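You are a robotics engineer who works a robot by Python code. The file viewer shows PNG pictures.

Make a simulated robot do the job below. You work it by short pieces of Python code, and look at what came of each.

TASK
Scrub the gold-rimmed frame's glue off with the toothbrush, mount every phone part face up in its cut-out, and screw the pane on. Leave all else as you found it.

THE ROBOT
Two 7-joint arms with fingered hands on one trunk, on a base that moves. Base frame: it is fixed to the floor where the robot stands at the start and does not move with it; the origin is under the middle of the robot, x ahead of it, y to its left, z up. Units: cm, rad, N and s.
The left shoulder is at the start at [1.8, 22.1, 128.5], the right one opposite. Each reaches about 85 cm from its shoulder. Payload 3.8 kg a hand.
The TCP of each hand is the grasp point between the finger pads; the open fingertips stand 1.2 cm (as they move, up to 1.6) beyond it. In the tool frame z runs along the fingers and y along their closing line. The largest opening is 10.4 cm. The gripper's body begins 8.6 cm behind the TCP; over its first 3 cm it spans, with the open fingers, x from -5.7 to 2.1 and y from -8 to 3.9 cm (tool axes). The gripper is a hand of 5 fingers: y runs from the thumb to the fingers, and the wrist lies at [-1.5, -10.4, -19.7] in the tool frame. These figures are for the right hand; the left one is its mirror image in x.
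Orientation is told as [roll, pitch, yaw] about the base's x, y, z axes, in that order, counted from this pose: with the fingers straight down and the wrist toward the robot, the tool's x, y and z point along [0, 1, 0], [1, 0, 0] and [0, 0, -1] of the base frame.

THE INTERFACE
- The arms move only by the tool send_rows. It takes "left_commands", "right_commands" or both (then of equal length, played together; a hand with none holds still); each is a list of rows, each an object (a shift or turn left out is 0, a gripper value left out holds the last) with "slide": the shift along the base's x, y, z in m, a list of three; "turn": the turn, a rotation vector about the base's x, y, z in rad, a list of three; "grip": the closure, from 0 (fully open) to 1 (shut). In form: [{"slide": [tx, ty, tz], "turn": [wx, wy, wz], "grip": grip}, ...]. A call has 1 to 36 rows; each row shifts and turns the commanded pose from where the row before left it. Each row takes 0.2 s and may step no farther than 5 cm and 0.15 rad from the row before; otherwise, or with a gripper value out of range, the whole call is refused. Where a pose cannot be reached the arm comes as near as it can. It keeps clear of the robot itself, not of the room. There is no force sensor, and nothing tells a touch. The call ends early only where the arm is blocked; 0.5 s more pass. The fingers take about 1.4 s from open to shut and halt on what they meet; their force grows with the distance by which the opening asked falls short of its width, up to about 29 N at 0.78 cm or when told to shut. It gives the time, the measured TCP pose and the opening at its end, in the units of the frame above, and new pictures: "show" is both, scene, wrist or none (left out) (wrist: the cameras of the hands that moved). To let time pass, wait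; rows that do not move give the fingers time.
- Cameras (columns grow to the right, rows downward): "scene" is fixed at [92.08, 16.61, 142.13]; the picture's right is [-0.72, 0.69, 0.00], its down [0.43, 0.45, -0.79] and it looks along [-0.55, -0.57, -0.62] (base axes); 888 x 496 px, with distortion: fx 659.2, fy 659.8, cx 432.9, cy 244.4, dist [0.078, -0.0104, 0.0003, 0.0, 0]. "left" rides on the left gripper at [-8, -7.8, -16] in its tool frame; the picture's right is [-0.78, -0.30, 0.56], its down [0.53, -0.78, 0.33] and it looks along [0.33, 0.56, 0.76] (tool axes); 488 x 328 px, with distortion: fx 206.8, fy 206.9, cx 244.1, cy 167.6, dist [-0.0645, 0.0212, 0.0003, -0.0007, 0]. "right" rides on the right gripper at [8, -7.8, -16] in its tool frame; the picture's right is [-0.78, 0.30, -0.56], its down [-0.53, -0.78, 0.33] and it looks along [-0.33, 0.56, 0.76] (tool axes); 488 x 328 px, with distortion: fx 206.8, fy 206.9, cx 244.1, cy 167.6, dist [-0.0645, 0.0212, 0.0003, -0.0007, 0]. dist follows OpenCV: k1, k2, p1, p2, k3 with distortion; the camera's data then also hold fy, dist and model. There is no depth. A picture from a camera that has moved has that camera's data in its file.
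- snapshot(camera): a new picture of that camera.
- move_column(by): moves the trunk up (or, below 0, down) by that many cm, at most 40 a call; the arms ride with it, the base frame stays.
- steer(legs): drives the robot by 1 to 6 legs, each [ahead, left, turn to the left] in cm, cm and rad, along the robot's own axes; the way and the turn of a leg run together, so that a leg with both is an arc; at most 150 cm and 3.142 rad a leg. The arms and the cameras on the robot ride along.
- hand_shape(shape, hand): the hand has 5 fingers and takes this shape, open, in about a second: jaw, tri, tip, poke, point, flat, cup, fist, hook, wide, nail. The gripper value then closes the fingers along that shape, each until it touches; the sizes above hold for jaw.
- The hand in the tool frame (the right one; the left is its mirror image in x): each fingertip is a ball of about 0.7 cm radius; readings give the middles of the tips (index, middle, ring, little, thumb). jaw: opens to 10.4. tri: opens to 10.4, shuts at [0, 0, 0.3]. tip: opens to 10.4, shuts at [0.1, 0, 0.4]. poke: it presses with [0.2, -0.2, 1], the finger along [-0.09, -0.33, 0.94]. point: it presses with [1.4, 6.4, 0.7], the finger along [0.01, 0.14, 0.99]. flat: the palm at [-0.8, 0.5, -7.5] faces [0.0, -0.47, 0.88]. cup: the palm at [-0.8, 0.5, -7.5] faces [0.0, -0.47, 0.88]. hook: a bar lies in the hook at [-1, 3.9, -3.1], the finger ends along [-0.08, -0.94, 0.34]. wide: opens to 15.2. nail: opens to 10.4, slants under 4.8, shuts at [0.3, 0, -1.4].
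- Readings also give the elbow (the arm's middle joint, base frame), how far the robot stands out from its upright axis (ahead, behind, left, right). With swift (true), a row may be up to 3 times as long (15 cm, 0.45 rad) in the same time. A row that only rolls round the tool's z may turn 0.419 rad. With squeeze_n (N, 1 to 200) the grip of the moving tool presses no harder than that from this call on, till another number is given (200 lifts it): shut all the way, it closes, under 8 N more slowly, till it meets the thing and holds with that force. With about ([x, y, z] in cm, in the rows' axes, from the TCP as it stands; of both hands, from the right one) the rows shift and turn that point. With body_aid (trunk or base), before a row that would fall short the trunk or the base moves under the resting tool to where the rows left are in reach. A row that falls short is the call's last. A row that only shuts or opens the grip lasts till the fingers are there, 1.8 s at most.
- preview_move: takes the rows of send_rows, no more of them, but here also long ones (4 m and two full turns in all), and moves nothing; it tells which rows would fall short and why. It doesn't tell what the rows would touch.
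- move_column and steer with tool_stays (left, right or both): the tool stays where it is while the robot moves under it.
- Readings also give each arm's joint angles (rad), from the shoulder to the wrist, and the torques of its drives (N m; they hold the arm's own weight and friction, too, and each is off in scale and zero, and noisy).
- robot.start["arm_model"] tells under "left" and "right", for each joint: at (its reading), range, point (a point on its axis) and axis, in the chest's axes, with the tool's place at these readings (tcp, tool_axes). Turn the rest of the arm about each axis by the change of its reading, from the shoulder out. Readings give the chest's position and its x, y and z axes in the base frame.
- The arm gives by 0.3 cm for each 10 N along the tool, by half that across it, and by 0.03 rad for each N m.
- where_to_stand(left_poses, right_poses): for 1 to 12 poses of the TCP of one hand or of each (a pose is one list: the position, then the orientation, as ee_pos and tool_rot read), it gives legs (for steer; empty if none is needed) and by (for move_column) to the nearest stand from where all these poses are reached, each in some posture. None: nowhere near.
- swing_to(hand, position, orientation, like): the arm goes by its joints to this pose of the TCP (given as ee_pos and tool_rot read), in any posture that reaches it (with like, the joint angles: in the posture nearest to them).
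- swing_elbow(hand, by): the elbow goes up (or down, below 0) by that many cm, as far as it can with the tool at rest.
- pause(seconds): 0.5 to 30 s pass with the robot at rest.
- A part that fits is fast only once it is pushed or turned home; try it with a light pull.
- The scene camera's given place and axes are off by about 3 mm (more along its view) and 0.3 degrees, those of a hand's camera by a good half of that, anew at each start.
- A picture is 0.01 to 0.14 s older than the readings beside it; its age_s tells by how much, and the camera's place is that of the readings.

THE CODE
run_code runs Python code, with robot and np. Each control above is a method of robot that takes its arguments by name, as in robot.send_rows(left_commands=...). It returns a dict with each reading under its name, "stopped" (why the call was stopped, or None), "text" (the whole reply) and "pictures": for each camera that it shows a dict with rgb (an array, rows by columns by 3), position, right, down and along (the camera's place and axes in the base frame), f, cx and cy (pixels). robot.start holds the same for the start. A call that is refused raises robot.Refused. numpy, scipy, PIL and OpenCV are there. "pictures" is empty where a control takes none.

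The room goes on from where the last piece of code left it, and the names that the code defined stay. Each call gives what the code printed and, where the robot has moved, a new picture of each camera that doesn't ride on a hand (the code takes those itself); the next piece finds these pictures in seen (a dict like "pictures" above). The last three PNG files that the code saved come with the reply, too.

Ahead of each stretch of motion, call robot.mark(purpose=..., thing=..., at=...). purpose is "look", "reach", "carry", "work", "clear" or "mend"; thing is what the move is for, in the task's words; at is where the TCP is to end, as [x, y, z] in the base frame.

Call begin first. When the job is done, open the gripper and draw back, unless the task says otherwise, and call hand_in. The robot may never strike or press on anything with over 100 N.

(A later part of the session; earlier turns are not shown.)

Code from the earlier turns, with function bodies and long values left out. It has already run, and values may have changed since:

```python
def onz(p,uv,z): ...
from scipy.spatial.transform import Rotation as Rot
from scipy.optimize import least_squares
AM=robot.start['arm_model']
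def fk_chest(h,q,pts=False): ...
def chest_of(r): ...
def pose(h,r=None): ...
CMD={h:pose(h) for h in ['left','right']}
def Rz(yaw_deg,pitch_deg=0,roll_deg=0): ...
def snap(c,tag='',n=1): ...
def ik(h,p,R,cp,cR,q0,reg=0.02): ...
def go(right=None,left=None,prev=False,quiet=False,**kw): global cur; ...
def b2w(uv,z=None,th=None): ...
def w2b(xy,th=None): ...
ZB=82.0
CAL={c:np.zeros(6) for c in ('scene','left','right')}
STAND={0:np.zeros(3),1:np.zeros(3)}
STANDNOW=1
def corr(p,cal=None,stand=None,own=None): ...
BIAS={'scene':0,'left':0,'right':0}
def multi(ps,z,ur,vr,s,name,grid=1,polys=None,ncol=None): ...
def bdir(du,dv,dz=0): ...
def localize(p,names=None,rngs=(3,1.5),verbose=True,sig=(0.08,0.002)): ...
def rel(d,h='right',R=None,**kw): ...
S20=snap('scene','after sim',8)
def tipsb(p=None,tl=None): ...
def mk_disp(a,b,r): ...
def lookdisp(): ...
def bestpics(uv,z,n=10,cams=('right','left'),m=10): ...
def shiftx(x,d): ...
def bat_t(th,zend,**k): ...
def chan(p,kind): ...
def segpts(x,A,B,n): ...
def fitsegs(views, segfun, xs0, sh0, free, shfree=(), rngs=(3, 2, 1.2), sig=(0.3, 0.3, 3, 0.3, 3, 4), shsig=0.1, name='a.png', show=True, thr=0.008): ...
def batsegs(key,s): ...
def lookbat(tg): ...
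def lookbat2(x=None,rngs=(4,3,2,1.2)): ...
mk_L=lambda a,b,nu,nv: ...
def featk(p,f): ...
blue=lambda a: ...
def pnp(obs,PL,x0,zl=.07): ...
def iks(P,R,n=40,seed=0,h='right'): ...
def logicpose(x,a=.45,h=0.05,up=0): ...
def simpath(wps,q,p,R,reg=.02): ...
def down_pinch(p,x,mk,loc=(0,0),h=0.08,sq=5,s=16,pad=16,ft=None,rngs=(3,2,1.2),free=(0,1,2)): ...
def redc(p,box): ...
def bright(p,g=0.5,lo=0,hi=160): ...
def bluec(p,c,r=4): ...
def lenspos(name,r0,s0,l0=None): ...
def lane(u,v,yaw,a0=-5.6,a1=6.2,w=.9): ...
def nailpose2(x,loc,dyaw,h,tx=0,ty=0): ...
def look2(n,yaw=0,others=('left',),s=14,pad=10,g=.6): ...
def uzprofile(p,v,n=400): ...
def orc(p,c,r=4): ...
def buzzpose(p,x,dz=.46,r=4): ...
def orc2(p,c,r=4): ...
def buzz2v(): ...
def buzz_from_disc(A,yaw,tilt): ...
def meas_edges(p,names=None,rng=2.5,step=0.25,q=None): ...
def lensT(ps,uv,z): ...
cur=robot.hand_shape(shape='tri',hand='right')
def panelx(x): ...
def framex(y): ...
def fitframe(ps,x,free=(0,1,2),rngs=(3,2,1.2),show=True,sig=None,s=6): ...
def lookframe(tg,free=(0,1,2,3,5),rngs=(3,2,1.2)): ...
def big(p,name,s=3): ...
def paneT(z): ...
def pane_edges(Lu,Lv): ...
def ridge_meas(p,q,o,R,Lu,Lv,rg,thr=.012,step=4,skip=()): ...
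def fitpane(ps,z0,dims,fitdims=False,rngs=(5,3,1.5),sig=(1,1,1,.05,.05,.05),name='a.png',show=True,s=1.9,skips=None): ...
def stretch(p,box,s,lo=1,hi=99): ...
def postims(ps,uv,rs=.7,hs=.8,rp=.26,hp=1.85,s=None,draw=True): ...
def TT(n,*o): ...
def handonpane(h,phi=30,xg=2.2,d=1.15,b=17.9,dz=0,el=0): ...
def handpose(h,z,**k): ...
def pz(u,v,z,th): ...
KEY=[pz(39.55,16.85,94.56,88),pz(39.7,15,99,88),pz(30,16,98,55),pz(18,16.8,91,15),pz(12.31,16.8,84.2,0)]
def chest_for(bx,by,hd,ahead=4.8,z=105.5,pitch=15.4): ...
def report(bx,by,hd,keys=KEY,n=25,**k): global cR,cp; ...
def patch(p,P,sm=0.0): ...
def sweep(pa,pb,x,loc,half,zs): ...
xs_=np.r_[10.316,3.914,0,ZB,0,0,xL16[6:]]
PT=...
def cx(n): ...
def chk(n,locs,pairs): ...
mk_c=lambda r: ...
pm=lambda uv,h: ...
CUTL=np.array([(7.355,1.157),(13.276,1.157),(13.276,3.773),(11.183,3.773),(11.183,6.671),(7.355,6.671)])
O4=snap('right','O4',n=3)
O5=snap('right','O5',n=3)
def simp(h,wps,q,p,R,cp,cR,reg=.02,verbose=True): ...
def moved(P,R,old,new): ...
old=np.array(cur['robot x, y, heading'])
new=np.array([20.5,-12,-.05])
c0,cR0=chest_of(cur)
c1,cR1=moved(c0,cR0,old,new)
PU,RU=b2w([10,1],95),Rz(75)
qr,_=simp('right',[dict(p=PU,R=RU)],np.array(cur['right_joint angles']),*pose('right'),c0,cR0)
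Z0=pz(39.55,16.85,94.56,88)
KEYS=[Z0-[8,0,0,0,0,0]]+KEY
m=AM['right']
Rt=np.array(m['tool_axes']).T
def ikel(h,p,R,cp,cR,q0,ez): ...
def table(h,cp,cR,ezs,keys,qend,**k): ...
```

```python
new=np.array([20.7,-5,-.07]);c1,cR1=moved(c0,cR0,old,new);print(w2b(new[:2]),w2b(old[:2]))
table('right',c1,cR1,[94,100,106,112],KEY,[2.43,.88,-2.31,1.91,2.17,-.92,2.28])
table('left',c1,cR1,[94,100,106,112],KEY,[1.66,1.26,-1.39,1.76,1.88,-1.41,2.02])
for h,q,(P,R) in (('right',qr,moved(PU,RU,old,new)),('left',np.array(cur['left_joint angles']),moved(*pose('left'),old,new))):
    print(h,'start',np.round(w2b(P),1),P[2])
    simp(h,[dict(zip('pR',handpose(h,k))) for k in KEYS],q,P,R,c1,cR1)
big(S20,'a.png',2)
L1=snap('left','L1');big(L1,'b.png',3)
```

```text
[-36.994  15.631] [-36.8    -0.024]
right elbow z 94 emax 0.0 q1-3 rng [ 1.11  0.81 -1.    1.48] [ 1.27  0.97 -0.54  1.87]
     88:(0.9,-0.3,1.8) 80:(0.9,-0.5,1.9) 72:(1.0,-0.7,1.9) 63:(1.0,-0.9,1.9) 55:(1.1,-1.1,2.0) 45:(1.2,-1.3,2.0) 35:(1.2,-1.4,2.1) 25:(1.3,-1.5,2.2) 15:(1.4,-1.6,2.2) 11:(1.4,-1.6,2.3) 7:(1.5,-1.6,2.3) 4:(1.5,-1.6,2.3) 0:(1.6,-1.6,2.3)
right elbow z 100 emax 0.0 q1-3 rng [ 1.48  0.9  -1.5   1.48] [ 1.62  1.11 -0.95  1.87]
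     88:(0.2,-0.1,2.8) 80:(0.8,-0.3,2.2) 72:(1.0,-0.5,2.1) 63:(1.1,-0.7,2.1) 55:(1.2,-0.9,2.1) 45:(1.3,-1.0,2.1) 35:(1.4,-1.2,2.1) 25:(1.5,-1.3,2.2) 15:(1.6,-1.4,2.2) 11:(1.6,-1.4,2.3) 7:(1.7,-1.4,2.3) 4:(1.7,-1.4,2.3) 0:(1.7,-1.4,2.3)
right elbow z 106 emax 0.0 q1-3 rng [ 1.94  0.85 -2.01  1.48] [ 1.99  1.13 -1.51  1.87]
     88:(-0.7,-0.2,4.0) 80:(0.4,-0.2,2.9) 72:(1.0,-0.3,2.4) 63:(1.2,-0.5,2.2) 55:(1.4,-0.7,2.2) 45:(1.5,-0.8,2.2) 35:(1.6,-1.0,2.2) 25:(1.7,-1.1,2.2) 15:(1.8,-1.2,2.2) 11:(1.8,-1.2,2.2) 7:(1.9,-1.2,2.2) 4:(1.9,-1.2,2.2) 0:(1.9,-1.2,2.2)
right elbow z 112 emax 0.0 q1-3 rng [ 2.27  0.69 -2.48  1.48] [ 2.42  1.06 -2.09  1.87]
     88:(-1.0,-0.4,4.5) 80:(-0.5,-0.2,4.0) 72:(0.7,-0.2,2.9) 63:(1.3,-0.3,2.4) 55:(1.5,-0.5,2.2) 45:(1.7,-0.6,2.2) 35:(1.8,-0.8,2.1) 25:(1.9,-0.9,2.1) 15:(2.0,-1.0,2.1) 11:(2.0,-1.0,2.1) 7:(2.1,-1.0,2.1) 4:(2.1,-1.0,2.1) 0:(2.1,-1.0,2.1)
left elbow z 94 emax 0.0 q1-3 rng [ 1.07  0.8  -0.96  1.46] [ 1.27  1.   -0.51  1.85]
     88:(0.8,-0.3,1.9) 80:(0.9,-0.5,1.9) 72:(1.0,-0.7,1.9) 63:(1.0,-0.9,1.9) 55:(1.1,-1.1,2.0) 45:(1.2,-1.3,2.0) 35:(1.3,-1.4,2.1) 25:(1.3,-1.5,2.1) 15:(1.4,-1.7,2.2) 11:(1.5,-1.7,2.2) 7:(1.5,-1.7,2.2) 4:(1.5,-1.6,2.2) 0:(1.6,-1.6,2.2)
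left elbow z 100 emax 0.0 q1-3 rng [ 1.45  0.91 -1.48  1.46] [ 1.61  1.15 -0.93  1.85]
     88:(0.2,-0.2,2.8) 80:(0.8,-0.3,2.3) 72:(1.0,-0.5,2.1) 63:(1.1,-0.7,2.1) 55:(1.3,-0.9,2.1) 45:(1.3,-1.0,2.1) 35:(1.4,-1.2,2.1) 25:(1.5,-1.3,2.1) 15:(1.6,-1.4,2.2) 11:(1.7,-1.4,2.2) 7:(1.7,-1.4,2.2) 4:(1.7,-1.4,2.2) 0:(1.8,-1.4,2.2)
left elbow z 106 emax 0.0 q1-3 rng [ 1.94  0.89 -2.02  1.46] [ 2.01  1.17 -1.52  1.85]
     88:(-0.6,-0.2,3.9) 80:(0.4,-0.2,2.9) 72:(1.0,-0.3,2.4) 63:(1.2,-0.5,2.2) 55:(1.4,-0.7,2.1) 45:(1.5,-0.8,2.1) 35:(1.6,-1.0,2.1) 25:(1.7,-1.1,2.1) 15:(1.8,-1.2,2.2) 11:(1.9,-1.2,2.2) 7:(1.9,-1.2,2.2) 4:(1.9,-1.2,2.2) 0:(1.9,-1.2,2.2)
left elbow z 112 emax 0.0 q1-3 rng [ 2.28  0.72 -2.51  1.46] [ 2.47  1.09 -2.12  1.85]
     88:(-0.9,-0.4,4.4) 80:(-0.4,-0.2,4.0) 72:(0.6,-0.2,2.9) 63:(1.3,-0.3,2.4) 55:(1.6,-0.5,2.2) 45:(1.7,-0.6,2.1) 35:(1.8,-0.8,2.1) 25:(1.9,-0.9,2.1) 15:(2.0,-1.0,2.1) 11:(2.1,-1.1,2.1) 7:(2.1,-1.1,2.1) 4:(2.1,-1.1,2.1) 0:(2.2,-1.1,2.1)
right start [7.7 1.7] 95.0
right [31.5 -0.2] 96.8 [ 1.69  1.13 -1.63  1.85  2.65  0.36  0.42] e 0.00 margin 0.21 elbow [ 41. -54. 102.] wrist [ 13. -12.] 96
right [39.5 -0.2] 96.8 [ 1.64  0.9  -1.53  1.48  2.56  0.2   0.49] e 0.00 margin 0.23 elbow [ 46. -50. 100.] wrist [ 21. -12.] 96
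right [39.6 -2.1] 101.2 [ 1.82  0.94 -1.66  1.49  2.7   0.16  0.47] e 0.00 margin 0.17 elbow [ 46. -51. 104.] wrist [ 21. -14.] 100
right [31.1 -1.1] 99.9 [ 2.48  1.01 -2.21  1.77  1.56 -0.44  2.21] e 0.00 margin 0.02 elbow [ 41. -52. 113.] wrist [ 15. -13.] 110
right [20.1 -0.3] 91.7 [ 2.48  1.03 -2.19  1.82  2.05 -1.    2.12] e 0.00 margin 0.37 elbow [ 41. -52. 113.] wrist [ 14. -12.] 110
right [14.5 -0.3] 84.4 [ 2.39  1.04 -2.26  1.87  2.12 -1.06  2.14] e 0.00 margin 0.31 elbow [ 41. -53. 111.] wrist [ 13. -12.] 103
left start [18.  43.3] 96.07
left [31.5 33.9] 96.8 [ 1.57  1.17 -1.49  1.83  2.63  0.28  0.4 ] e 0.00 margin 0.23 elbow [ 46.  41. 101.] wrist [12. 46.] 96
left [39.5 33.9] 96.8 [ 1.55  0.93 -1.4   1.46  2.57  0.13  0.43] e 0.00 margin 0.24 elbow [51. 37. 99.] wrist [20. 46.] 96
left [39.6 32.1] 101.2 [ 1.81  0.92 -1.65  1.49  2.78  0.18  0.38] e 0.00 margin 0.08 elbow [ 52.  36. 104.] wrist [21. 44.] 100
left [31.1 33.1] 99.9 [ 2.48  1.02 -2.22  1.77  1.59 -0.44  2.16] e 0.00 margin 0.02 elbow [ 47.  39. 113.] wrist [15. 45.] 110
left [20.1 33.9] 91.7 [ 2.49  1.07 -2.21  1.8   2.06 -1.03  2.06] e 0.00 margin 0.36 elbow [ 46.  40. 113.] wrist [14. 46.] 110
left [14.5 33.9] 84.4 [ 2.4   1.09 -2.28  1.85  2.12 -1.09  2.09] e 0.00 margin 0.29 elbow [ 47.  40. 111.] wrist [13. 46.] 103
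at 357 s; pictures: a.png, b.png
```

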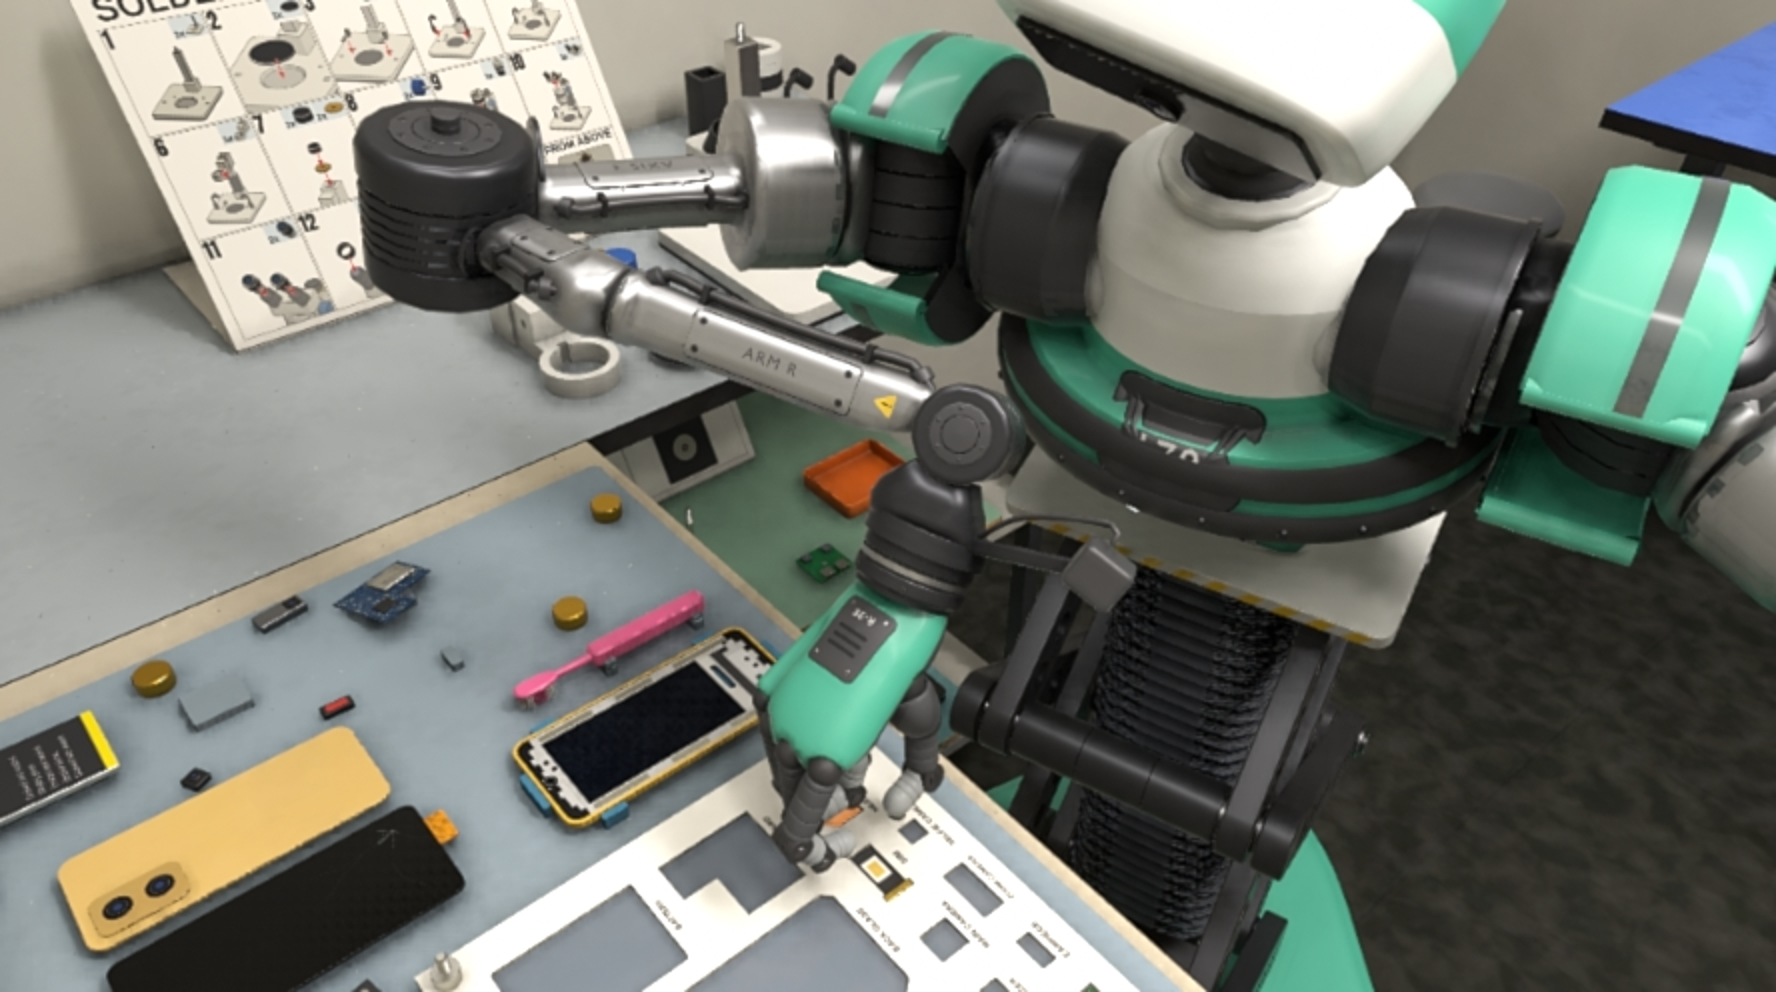

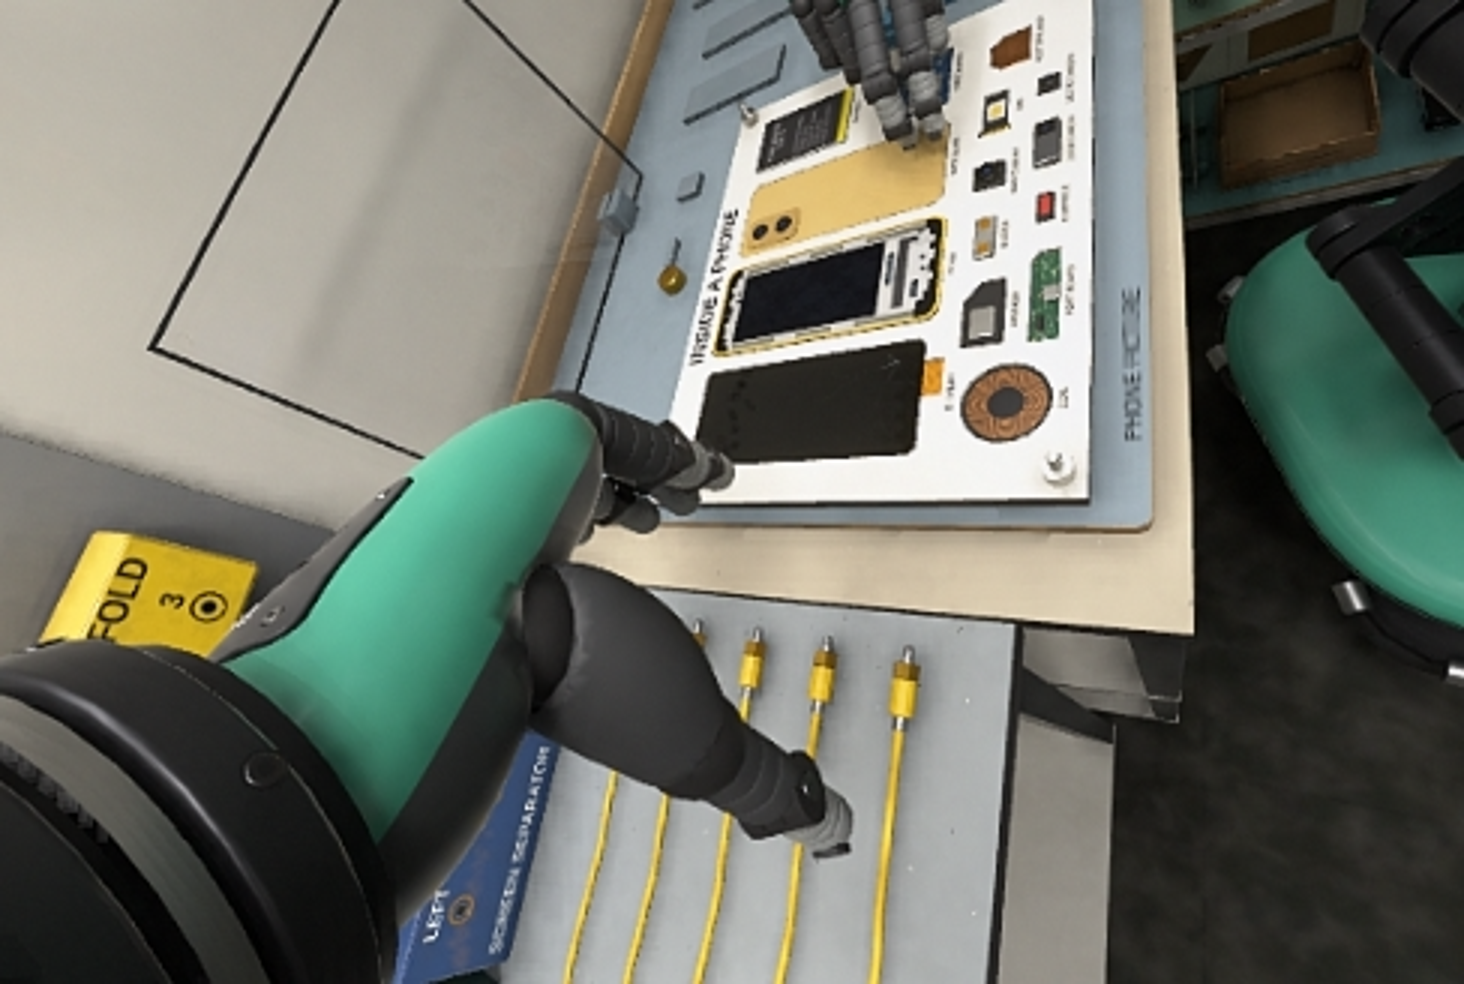

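```python
for new in (np.array([20.7,-5,-.07]),np.array([20.5,-9,-.07])):
  c1,cR1=moved(c0,cR0,old,new);print('stand',new)
  for ez in (92,96):
    for h in ('right','left'):
        P,R=handpose(h,KEYS[0]);q,e=ikel(h,P,R,c1,cR1,np.array([1.2,.9,-.9,1.8,.9,-.4,1.9]),ez)
        print(h,ez,np.round(q,2),round(e,2))
        simp(h,[dict(zip('pR',handpose(h,k))) for k in KEYS[1:]],q,P,R,c1,cR1)
```

```text
stand [20.7  -5.   -0.07]
right 92 [ 0.97  0.98 -0.75  1.85  0.23 -0.31  2.5 ] 0.0
right [39.5 -0.2] 96.8 [ 1.28  0.82 -1.01  1.48  0.37 -0.18  2.4 ] e 0.00 margin 0.55 elbow [ 46. -49.  94.] wrist [ 21. -12.] 96
right [39.6 -2.1] 101.2 [ 1.47  0.91 -1.17  1.49  0.54 -0.17  2.38] e 0.00 margin 0.61 elbow [ 45. -50.  98.] wrist [ 21. -14.] 100
right [31.1 -1.1] 99.9 [ 1.76  1.08 -1.32  1.77  1.32 -0.76  2.13] e 0.00 margin 0.71 elbow [ 42. -53. 104.] wrist [ 15. -13.] 110
right [20.1 -0.3] 91.7 [ 1.79  1.1  -1.36  1.82  1.73 -1.28  2.23] e 0.00 margin 0.69 elbow [ 42. -53. 104.] wrist [ 14. -12.] 110
right [14.5 -0.3] 84.4 [ 1.69  1.13 -1.43  1.87  1.82 -1.33  2.27] e 0.00 margin 0.65 elbow [ 41. -54. 103.] wrist [ 13. -12.] 103
left 92 [ 0.92  1.01 -0.68  1.84  0.38 -0.26  2.35] 0.0
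left [39.5 33.9] 96.8 [ 1.29  0.87 -1.02  1.46  0.55 -0.13  2.24] e 0.00 margin 0.70 elbow [51. 36. 95.] wrist [20. 46.] 96
left [39.6 32.1] 101.2 [ 1.39  0.86 -1.05  1.49  0.61 -0.22  2.24] e 0.00 margin 0.76 elbow [52. 35. 97.] wrist [21. 44.] 100
left [31.1 33.1] 99.9 [ 1.61  1.07 -1.13  1.77  1.29 -0.82  2.08] e 0.00 margin 0.75 elbow [ 49.  40. 102.] wrist [15. 45.] 110
left [20.1 33.9] 91.7 [ 1.63  1.12 -1.17  1.8   1.7  -1.35  2.18] e 0.00 margin 0.65 elbow [ 48.  40. 102.] wrist [14. 46.] 110
left [14.5 33.9] 84.4 [ 1.53  1.16 -1.24  1.85  1.79 -1.4   2.22] e 0.00 margin 0.60 elbow [ 46.  41. 101.] wrist [13. 46.] 103
right 96 [ 1.21  1.08 -1.06  1.85 -0.1  -0.3   2.97] 0.0
right [39.5 -0.2] 96.8 [ 1.41  0.87 -1.2   1.48 -0.03 -0.16  2.91] e 0.00 margin 0.06 elbow [ 46. -49.  96.] wrist [ 21. -12.] 96
right [39.6 -2.1] 101.2 [ 1.62  0.93 -1.38  1.49  0.12 -0.14  2.9 ] e 0.00 margin 0.10 elbow [ 46. -51. 101.] wrist [ 21. -14.] 100
right [31.1 -1.1] 99.9 [ 2.27  1.07 -1.95  1.77  1.47 -0.55  2.2 ] e 0.00 margin 0.18 elbow [ 41. -53. 110.] wrist [ 15. -13.] 110
right [20.1 -0.3] 91.7 [ 2.29  1.08 -1.96  1.82  1.94 -1.08  2.17] e 0.00 margin 0.61 elbow [ 41. -53. 110.] wrist [ 14. -12.] 110
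right [14.5 -0.3] 84.4 [ 2.2   1.1  -2.03  1.87  2.02 -1.14  2.19] e 0.00 margin 0.54 elbow [ 41. -53. 109.] wrist [ 13. -12.] 103
left 96 [ 1.15  1.11 -0.99  1.83 -0.05 -0.24  2.92] 0.0
left [39.5 33.9] 96.8 [ 1.4   0.91 -1.19  1.46  0.03 -0.1   2.86] e 0.00 margin 0.11 elbow [51. 36. 97.] wrist [20. 46.] 96
left [39.6 32.1] 101.2 [ 1.6   0.91 -1.35  1.49  0.16 -0.17  2.85] e 0.00 margin 0.15 elbow [ 52.  36. 100.] wrist [21. 44.] 100
left [31.1 33.1] 99.9 [ 2.18  1.1  -1.84  1.77  1.46 -0.58  2.15] e 0.00 margin 0.26 elbow [ 48.  40. 109.] wrist [15. 45.] 110
left [20.1 33.9] 91.7 [ 2.2   1.14 -1.86  1.8   1.91 -1.14  2.12] e 0.00 margin 0.70 elbow [ 47.  41. 109.] wrist [14. 46.] 110
left [14.5 33.9] 84.4 [ 2.12  1.16 -1.93  1.85  1.98 -1.21  2.15] e 0.00 margin 0.64 elbow [ 47.  41. 107.] wrist [13. 46.] 103
stand [20.5  -9.   -0.07]
right 92 [ 1.06  0.92 -0.87  1.87  0.06 -0.4   2.66] 0.0
right [39.5 -0.2] 96.8 [ 1.29  0.75 -1.03  1.5   0.17 -0.25  2.57] e 0.00 margin 0.38 elbow [ 47. -51.  94.] wrist [ 21. -12.] 96
right [39.6 -2.1] 101.2 [ 1.46  0.83 -1.15  1.51  0.34 -0.26  2.54] e 0.00 margin 0.44 elbow [ 47. -53.  97.] wrist [ 21. -14.] 100
right [31.1 -1.1] 99.9 [ 1.75  1.   -1.32  1.79  1.2  -0.8   2.26] e 0.00 margin 0.55 elbow [ 44. -56. 103.] wrist [ 15. -13.] 110
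right [20.1 -0.3] 91.7 [ 1.77  1.01 -1.34  1.84  1.68 -1.28  2.33] e 0.00 margin 0.67 elbow [ 44. -56. 104.] wrist [ 14. -12.] 110
right [14.5 -0.3] 84.4 [ 1.67  1.05 -1.4   1.89  1.77 -1.32  2.37] e 0.00 margin 0.63 elbow [ 43. -57. 102.] wrist [ 13. -12.] 103
left 92 [ 0.82  1.04 -0.55  1.8   0.79 -0.2   1.94] 0.0
left [39.5 33.9] 96.8 [ 1.38  0.96 -1.16  1.42  1.07 -0.02  1.83] e 0.00 margin 0.83 elbow [50. 34. 97.] wrist [20. 46.] 96
left [39.6 32.1] 101.2 [ 1.39  0.93 -1.04  1.46  0.99 -0.16  1.88] e 0.00 margin 1.05 elbow [50. 33. 97.] wrist [21. 44.] 100
left [31.1 33.1] 99.9 [ 1.53  1.13 -1.04  1.73  1.39 -0.82  1.94] e 0.00 margin 0.78 elbow [ 47.  37. 101.] wrist [15. 45.] 110
left [20.1 33.9] 91.7 [ 1.56  1.19 -1.09  1.77  1.73 -1.39  2.07] e 0.00 margin 0.62 elbow [ 46.  38. 102.] wrist [14. 46.] 110
left [14.5 33.9] 84.4 [ 1.47  1.23 -1.16  1.81  1.81 -1.44  2.11] e 0.00 margin 0.57 elbow [ 44.  38. 101.] wrist [13. 46.] 103
right 96 [ 1.29  1.01 -1.16  1.87 -0.15 -0.4   3.02] 0.0
right [39.5 -0.2] 96.8 [ 1.42  0.8  -1.22  1.5  -0.08 -0.25  2.95] e 0.00 margin 0.02 elbow [ 47. -52.  96.] wrist [ 21. -12.] 96
right [39.6 -2.1] 101.2 [ 1.61  0.87 -1.36  1.51  0.09 -0.23  2.92] e 0.00 margin 0.06 elbow [ 47. -53. 100.] wrist [ 21. -14.] 100
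right [31.1 -1.1] 99.9 [ 2.1   1.01 -1.74  1.79  1.29 -0.64  2.35] e 0.00 margin 0.21 elbow [ 43. -56. 108.] wrist [ 15. -13.] 110
right [20.1 -0.3] 91.7 [ 2.11  1.02 -1.74  1.84  1.83 -1.12  2.3 ] e 0.00 margin 0.67 elbow [ 43. -56. 109.] wrist [ 14. -12.] 110
right [14.5 -0.3] 84.4 [ 2.02  1.04 -1.81  1.89  1.92 -1.17  2.33] e 0.00 margin 0.63 elbow [ 43. -57. 107.] wrist [ 13. -12.] 103
left 96 [ 1.05  1.16 -0.87  1.8   0.14 -0.13  2.73] 0.0
left [39.5 33.9] 96.8 [ 1.42  0.97 -1.21  1.42  0.22 -0.01  2.7 ] e 0.00 margin 0.30 elbow [50. 34. 98.] wrist [20. 46.] 96
left [39.6 32.1] 101.2 [ 1.61  0.98 -1.37  1.46  0.3  -0.08  2.72] e 0.00 margin 0.28 elbow [ 51.  34. 101.] wrist [21. 44.] 100
left [31.1 33.1] 99.9 [ 2.4   1.13 -2.12  1.73  1.7  -0.5   1.95] e 0.00 margin 0.32 elbow [ 46.  37. 111.] wrist [15. 45.] 110
left [20.1 33.9] 91.7 [ 2.45  1.17 -2.15  1.77  2.04 -1.1   1.98] e 0.00 margin 0.41 elbow [ 45.  37. 111.] wrist [14. 46.] 110
left [14.5 33.9] 84.4 [ 2.37  1.19 -2.23  1.81  2.09 -1.18  2.01] e 0.00 margin 0.34 elbow [ 45.  38. 109.] wrist [13. 46.] 103
at 357 s; pictures: none, as the robot has not moved
```

```python
print(STAND,STANDNOW,CAL,BIAS)
PU,RU=b2w([11,1.5],94),Rz(70)
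robot.mark(purpose='clear',thing='logic board',at=list(np.round(PU,1)))
p0=CMD['right'][0].copy()
go(right=[dict(p=p0+[0,0,1.5],n=1),dict(p=PU,R=RU,v=3)])
O6=snap('right','O6',n=4);OS=snap('scene','OS',n=4)
localize(O6,[]);localize(OS,[])
multi([O6,OS],ZB,(6.7,14),(.4,7.4),100,'a.png',polys=[CUTL])
for k,(loc,half) in PT.items(): print(k,sweep(O6,OS,xs_,loc,half,np.arange(ZB-.4,ZB+.5,.02)))
```

```text
{0: array([-0.032, -0.071,  0.003]), 1: array([0., 0., 0.]), 2: array([ 0.001, -0.022,  0.002])} 1 {'scene': array([-0.27 , -0.292, -0.059,  0.004,  0.001, -0.002]), 'left': array([-0.056, -0.016,  0.133,  0.001,  0.001, -0.   ]), 'right': array([ 0.272, -0.069,  0.135,  0.   , -0.002, -0.002])} {'scene': np.float64(0.250687204329154), 'left': np.float64(0.09540385174194227), 'right': np.float64(0.20263037533594858)}
right t 358.8 pos [ 67.84 -22.63  93.92] err [ 0.26 -0.15 -0.08] rpy [ 0.1  0.3 70.1] open 8.49 elbow [52.4, -62.64, 107.99] q [2.185, 1.222, -1.625, 2.185, 1.815, -1.079, 0.012] chest [24.71, -19.51, 105.15]
loc right 545 res 0.11 [-0.182 -0.081 -0.14 ] [ 0.012 -0.147 -0.005]
loc scene 247 res 0.07 [-0.034 -0.004 -0.004] [-0.017 -0.014 -0.018]
near right (np.float64(-0.14), np.float64(0.94), 0)
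mid right (np.float64(-0.16), np.float64(0.9), 0)
far end (np.float64(-0.16), np.float64(0.68), 0.04)
notch (np.float64(-0.12), np.float64(0.86), -0.04)
left strip (np.float64(0.12), np.float64(0.7), 0.08)
at 359 s; pictures: scene, a.png
```

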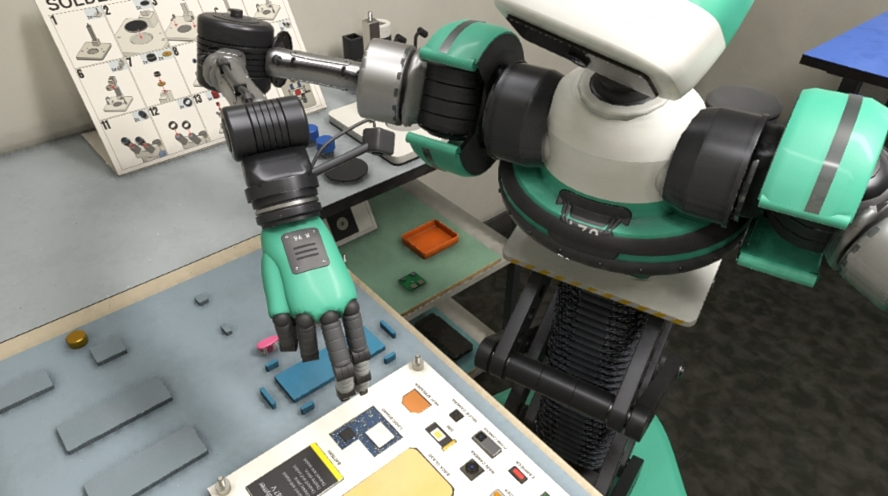

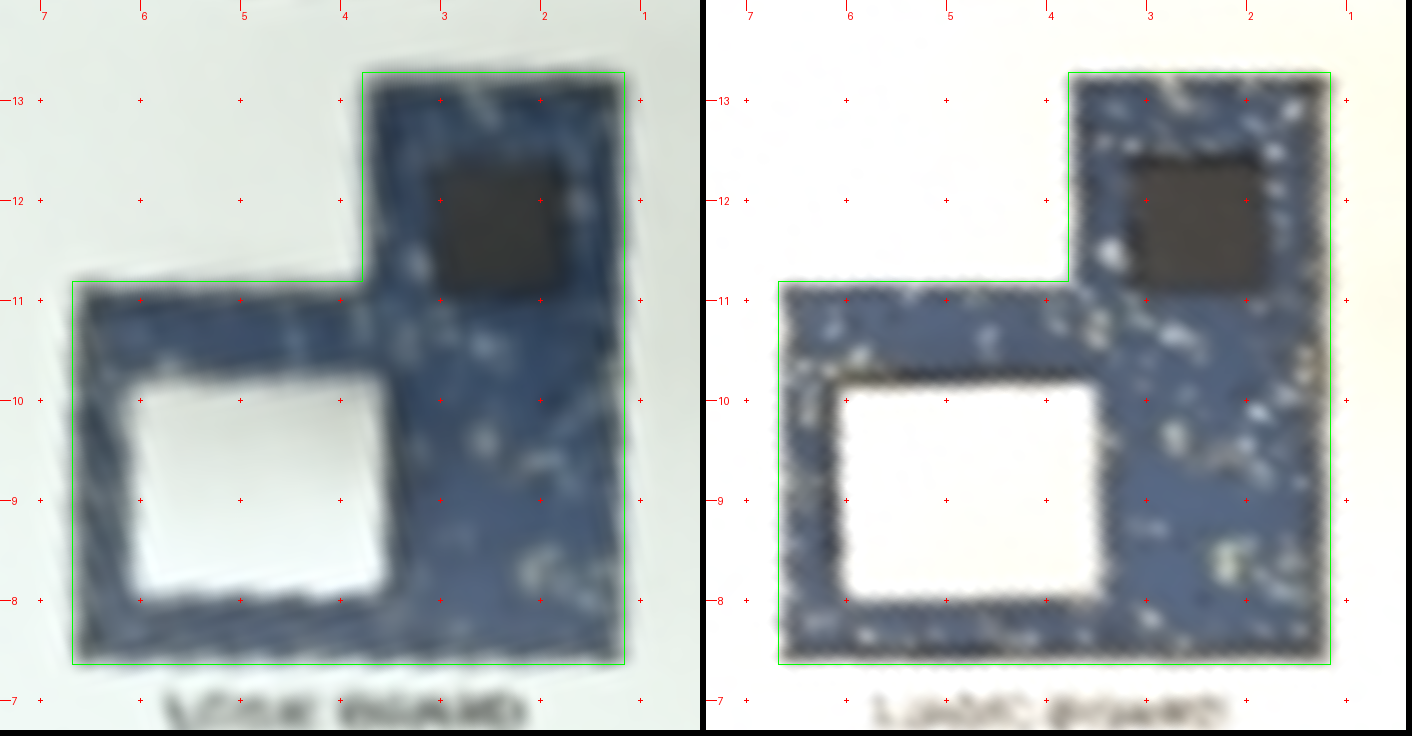

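```python
L2=snap('left','L2',n=4);localize(L2,[])
multi([L2,OS],ZB,(-2,27),(-2,36),24,'a.png',grid=0)
multi([O6],ZB,(-2,27),(-2,36),36,'b.png',grid=0)
```

```text
loc left 586 res 0.11 [-0.071 -0.043 -0.006] [-0.017  0.011 -0.038]
at 359 s; pictures: a.png, b.png
```

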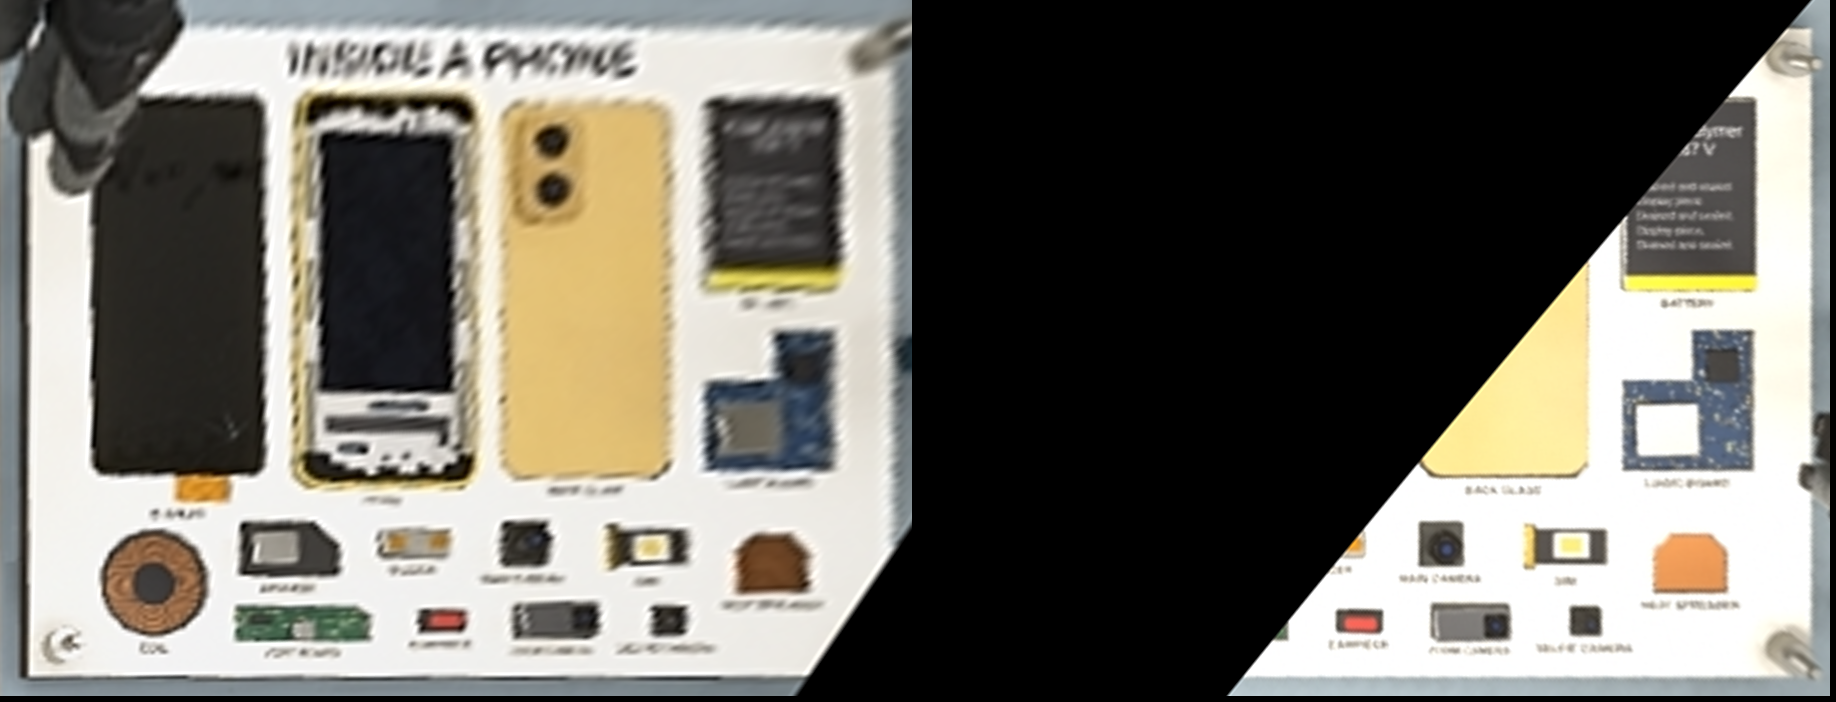

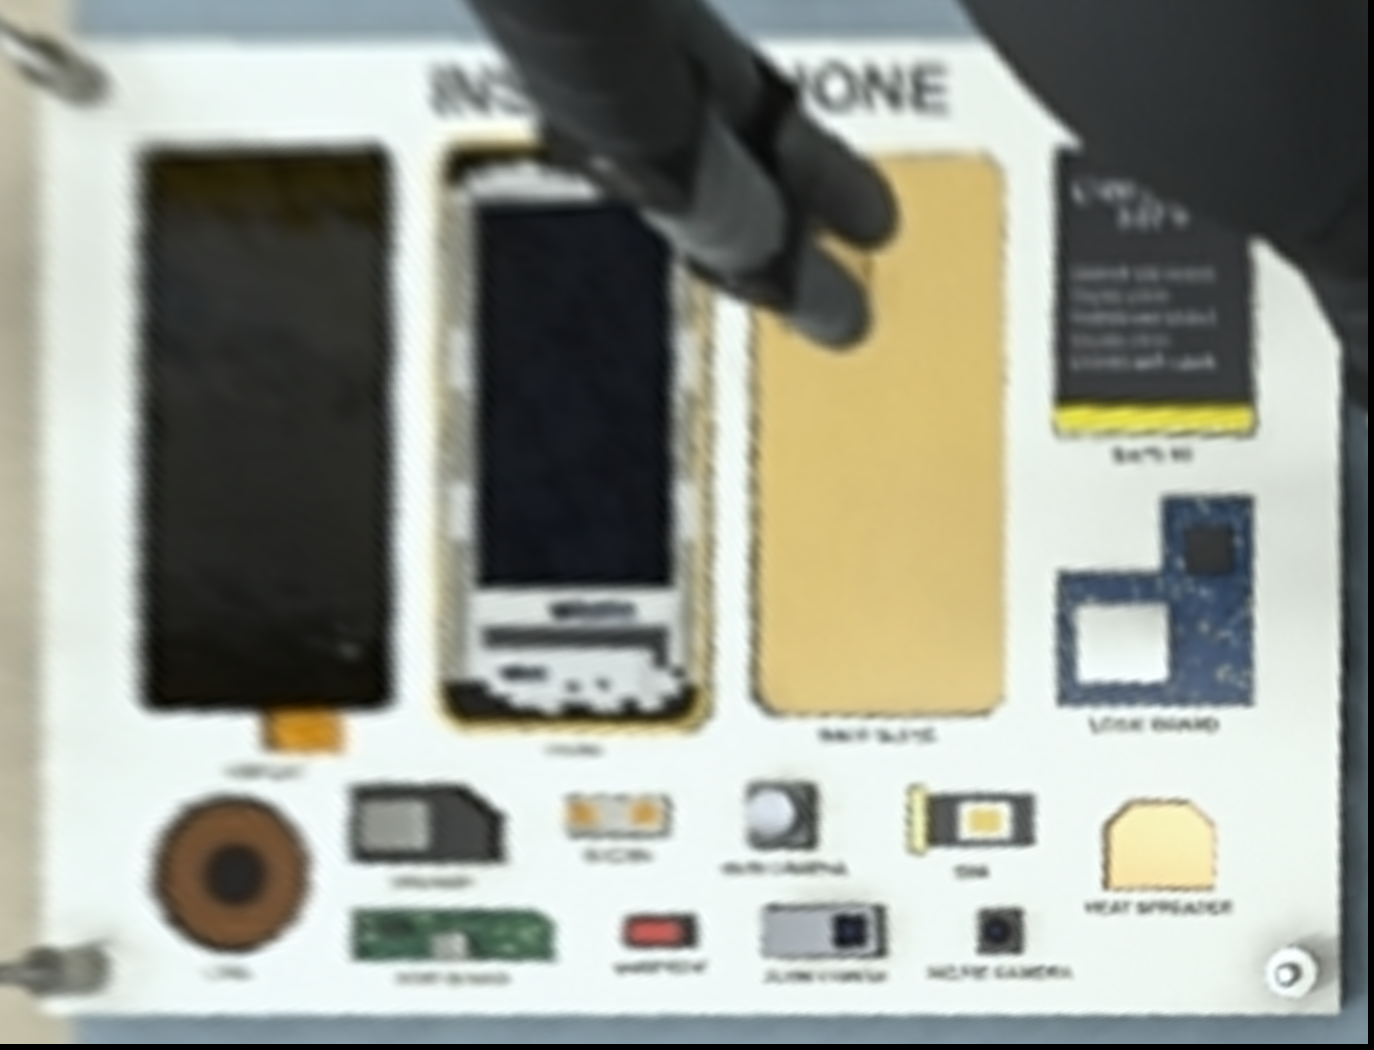

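```python
q=corr(L1)
for n,uv,z in [('bench corner',(1193,633),80.7),('left table corner',(1020,625),80.5),('left table edge',(1000,980),80.5),('foot1',(1178,720),0),('foot2',(1113,730),0),('foot2b',(1105,980),0),('foot2 hi',(1113,730),6),('base',(1225,330),25),('base',(1290,530),25),('base',(1400,610),25),('bump',(1350,597),15),('bump',(1218,357),15),('bump',(1455,668),15)]:
    X=onz(q,np.array([uv])/3-.33,z)[0];d=Rot.from_rotvec([0,0,-old[2]]).as_matrix()@(X-np.r_[old[:2],0])
    print(n,np.round(X,1),'board',np.round(w2b(X),1),'robot',np.round(d[:2],1))
def legto(a,b):
    th=b[2]-a[2];d=Rot.from_rotvec([0,0,-a[2]]).as_matrix()[:2,:2]@(b[:2]-a[:2])
    s,c=(np.sin(th)/th,(1-np.cos(th))/th) if abs(th)>1e-6 else (1,0)
    return [float(x) for x in np.r_[np.linalg.solve([[s,-c],[c,s]],d),th]]
new=np.array([20.6,-5,-.07]);print(legto(old,new))
c0,cR0=chest_of(cur);c1,cR1=moved(c0,cR0,old,new)
QT={}
for h in ('right','left'):
    P,R=handpose(h,KEYS[0]);qt,e=ikel(h,P,R,c1,cR1,np.array([1.2,.9,-.9,1.8,.9,-.4,1.9]),91.5);QT[h]=qt
    q0=np.array(cur[h+'_joint angles']);print(h,np.round(q0,2),np.round(qt,2))
    for s in np.linspace(0,1,9):
        a,B,J=fk_chest(h,q0+(qt-q0)*s,True);P=c1+cR1@a;R=cR1@B;m=1 if h=='right' else -1
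        f=lambda L:(lambda X:(np.round(w2b(X)).tolist(),round(X[2])))(P+R@np.array(L))
        print('  ',round(s,2),'tcp',f([0,0,0]),'finger',f([0,6,0]),'thumb',f([0,-6,0]),'cam',f([8.4*m,-8.5,-17]),'elbow',np.round(c1+cR1@J[3]))
```

```text
Traceback (most recent call last):
  File "code280", line 4, in <module>
    print(n,np.round(X,1),'board',np.round(w2b(X),1),'robot',np.round(d[:2],1))
                                           ~~~^^^
  File "code12", line 10, in w2b
    d=np.array(xy,float)[...,:2]-B0;c,s=np.cos(th),np.sin(th)
      ~~~~~~~~~~~~~~~~~~^^^^^^^^
IndexError: too many indices for array: array is 0-dimensional, but 1 were indexed
at 359 s; pictures: none, as the robot has not moved
```

```python
q=corr(L1)
for n,uv,z in [('bench corner',(1193,633),80.7),('left table corner',(1020,625),80.5),('left table edge',(1000,980),80.5),('foot1',(1178,720),0),('foot2',(1113,730),0),('foot2b',(1105,980),0),('foot2 hi',(1113,730),6),('base',(1225,330),25),('base',(1290,530),25),('base',(1400,610),25),('bump',(1350,597),15),('bump',(1218,357),15),('bump',(1455,668),15)]:
    X=np.array(onz(q,np.array([uv])/3-.33,z)).ravel();d=Rot.from_rotvec([0,0,-old[2]]).as_matrix()@(X-np.r_[old[:2],0])
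    print(n,np.round(X,1),'board',np.round(w2b(X),1),'robot',np.round(d[:2],1))
def legto(a,b):
    th=b[2]-a[2];d=Rot.from_rotvec([0,0,-a[2]]).as_matrix()[:2,:2]@(b[:2]-a[:2])
    s,c=(np.sin(th)/th,(1-np.cos(th))/th) if abs(th)>1e-6 else (1,0)
    return [float(x) for x in np.r_[np.linalg.solve([[s,-c],[c,s]],d),th]]
new=np.array([20.6,-5,-.07]);print(legto(old,new))
c0,cR0=chest_of(cur);c1,cR1=moved(c0,cR0,old,new)
QT={}
for h in ('right','left'):
    P,R=handpose(h,KEYS[0]);qt,e=ikel(h,P,R,c1,cR1,np.array([1.2,.9,-.9,1.8,.9,-.4,1.9]),91.5);QT[h]=qt
    q0=np.array(cur[h+'_joint angles']);print(h,np.round(q0,2),np.round(qt,2))
    for s in np.linspace(0,1,9):
        a,B,J=fk_chest(h,q0+(qt-q0)*s,True);P=c1+cR1@a;R=cR1@B;m=1 if h=='right' else -1
        f=lambda L:(lambda X:(np.round(w2b(X)).tolist(),round(X[2])))(P+R@np.array(L))
        print('  ',round(s,2),'tcp',f([0,0,0]),'finger',f([0,6,0]),'thumb',f([0,-6,0]),'cam',f([8.4*m,-8.5,-17]),'elbow',np.round(c1+cR1@J[3]))
```

```text
bench corner [54.2 17.3 80.7] board [-5.1 40.3] robot [42.9 28.1]
left table corner [61.1 17.1 80.5] board [ 1.7 40.5] robot [49.4 26.2]
left table edge [61.8 31.9 80.5] board [ 1.4 55.4] robot [53.8 40.4]
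foot1 [54.  16.4  0. ] board [-5.3 39.3] robot [42.4 27.2]
foot2 [62.4 18.6  0. ] board [ 2.9 42.1] robot [51.1 27.3]
foot2b [64.5 51.7  0. ] board [ 2.7 75.3] robot [61.4 58.9]
foot2 hi [62.  18.8  6. ] board [ 2.6 42.3] robot [50.8 27.6]
base [ 45.2 -31.3  25. ] board [-10.7  -8.9] robot [ 21.9 -16.7]
base [42.1 -3.9 25. ] board [-15.8  18.2] robot [25.8 10.6]
base [34.5  5.  25. ] board [-23.9  26.6] robot [20.7 21.1]
bump [36.1  1.5 15. ] board [-22.1  23.2] robot [21.3 17.4]
bump [ 45.3 -33.2  15. ] board [-10.5 -10.8] robot [ 21.6 -18.6]
bump [29.   9.1 15. ] board [-29.7  30.3] robot [16.3 26.5]
[2.2445060956564338, 15.558148653106782, -0.323]
right [ 2.18  1.22 -1.62  2.18  1.82 -1.08  0.01] [ 0.96  0.97 -0.73  1.86  0.25 -0.32  2.46]
   0.0 tcp ([9.0, 2.0], 94) finger ([12.0, 7.0], 94) thumb ([5.0, -3.0], 94) cam ([-3.0, -1.0], 111) elbow [ 38. -55. 108.]
   0.12 tcp ([13.0, 3.0], 94) finger ([18.0, 7.0], 95) thumb ([9.0, -1.0], 93) cam ([1.0, 1.0], 111) elbow [ 39. -55. 107.]
   0.25 tcp ([17.0, 4.0], 94) finger ([22.0, 7.0], 96) thumb ([12.0, 1.0], 93) cam ([4.0, 3.0], 111) elbow [ 40. -54. 105.]
   0.38 tcp ([21.0, 5.0], 95) finger ([27.0, 6.0], 97) thumb ([15.0, 4.0], 94) cam ([8.0, 3.0], 111) elbow [ 41. -54. 103.]
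   0.5 tcp ([24.0, 5.0], 96) finger ([30.0, 5.0], 98) thumb ([19.0, 5.0], 94) cam ([10.0, 1.0], 111) elbow [ 42. -54. 101.]
   0.62 tcp ([27.0, 5.0], 97) finger ([33.0, 4.0], 99) thumb ([21.0, 6.0], 95) cam ([13.0, -1.0], 111) elbow [ 42. -53.  99.]
   0.75 tcp ([29.0, 4.0], 98) finger ([35.0, 2.0], 99) thumb ([24.0, 6.0], 96) cam ([14.0, -3.0], 110) elbow [ 41. -53.  96.]
   0.88 tcp ([31.0, 2.0], 98) finger ([36.0, -1.0], 98) thumb ([25.0, 5.0], 97) cam ([15.0, -7.0], 108) elbow [ 41. -52.  94.]
   1.0 tcp ([31.0, -0.0], 97) finger ([37.0, -3.0], 97) thumb ([26.0, 3.0], 97) cam ([16.0, -11.0], 106) elbow [ 39. -52.  91.]
left [ 1.49  1.01 -0.72  1.52  1.83 -1.66 -0.78] [ 0.9   1.   -0.65  1.84  0.43 -0.27  2.29]
   0.0 tcp ([18.0, 43.0], 96) finger ([20.0, 38.0], 96) thumb ([16.0, 49.0], 96) cam ([8.0, 49.0], 113) elbow [ 49.  39. 100.]
   0.12 tcp ([21.0, 43.0], 94) finger ([25.0, 38.0], 94) thumb ([17.0, 47.0], 94) cam ([10.0, 45.0], 111) elbow [49. 39. 99.]
   0.25 tcp ([24.0, 42.0], 92) finger ([30.0, 39.0], 92) thumb ([19.0, 45.0], 91) cam ([14.0, 42.0], 109) elbow [49. 39. 98.]
   0.38 tcp ([28.0, 42.0], 91) finger ([34.0, 41.0], 91) thumb ([22.0, 43.0], 90) cam ([17.0, 40.0], 108) elbow [48. 39. 97.]
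   0.5 tcp ([31.0, 41.0], 91) finger ([37.0, 42.0], 92) thumb ([25.0, 40.0], 90) cam ([19.0, 40.0], 108) elbow [48. 39. 95.]
   0.62 tcp ([33.0, 40.0], 92) finger ([38.0, 42.0], 93) thumb ([27.0, 38.0], 91) cam ([20.0, 40.0], 108) elbow [47. 39. 94.]
   0.75 tcp ([34.0, 38.0], 93) finger ([39.0, 41.0], 94) thumb ([29.0, 35.0], 92) cam ([19.0, 42.0], 108) elbow [46. 39. 93.]
   0.88 tcp ([33.0, 36.0], 95) finger ([38.0, 40.0], 96) thumb ([28.0, 33.0], 95) cam ([18.0, 43.0], 107) elbow [45. 39. 92.]
   1.0 tcp ([31.0, 34.0], 97) finger ([37.0, 37.0], 97) thumb ([26.0, 31.0], 97) cam ([16.0, 44.0], 106) elbow [45. 39. 91.]
at 359 s; pictures: none, as the robot has not moved
```

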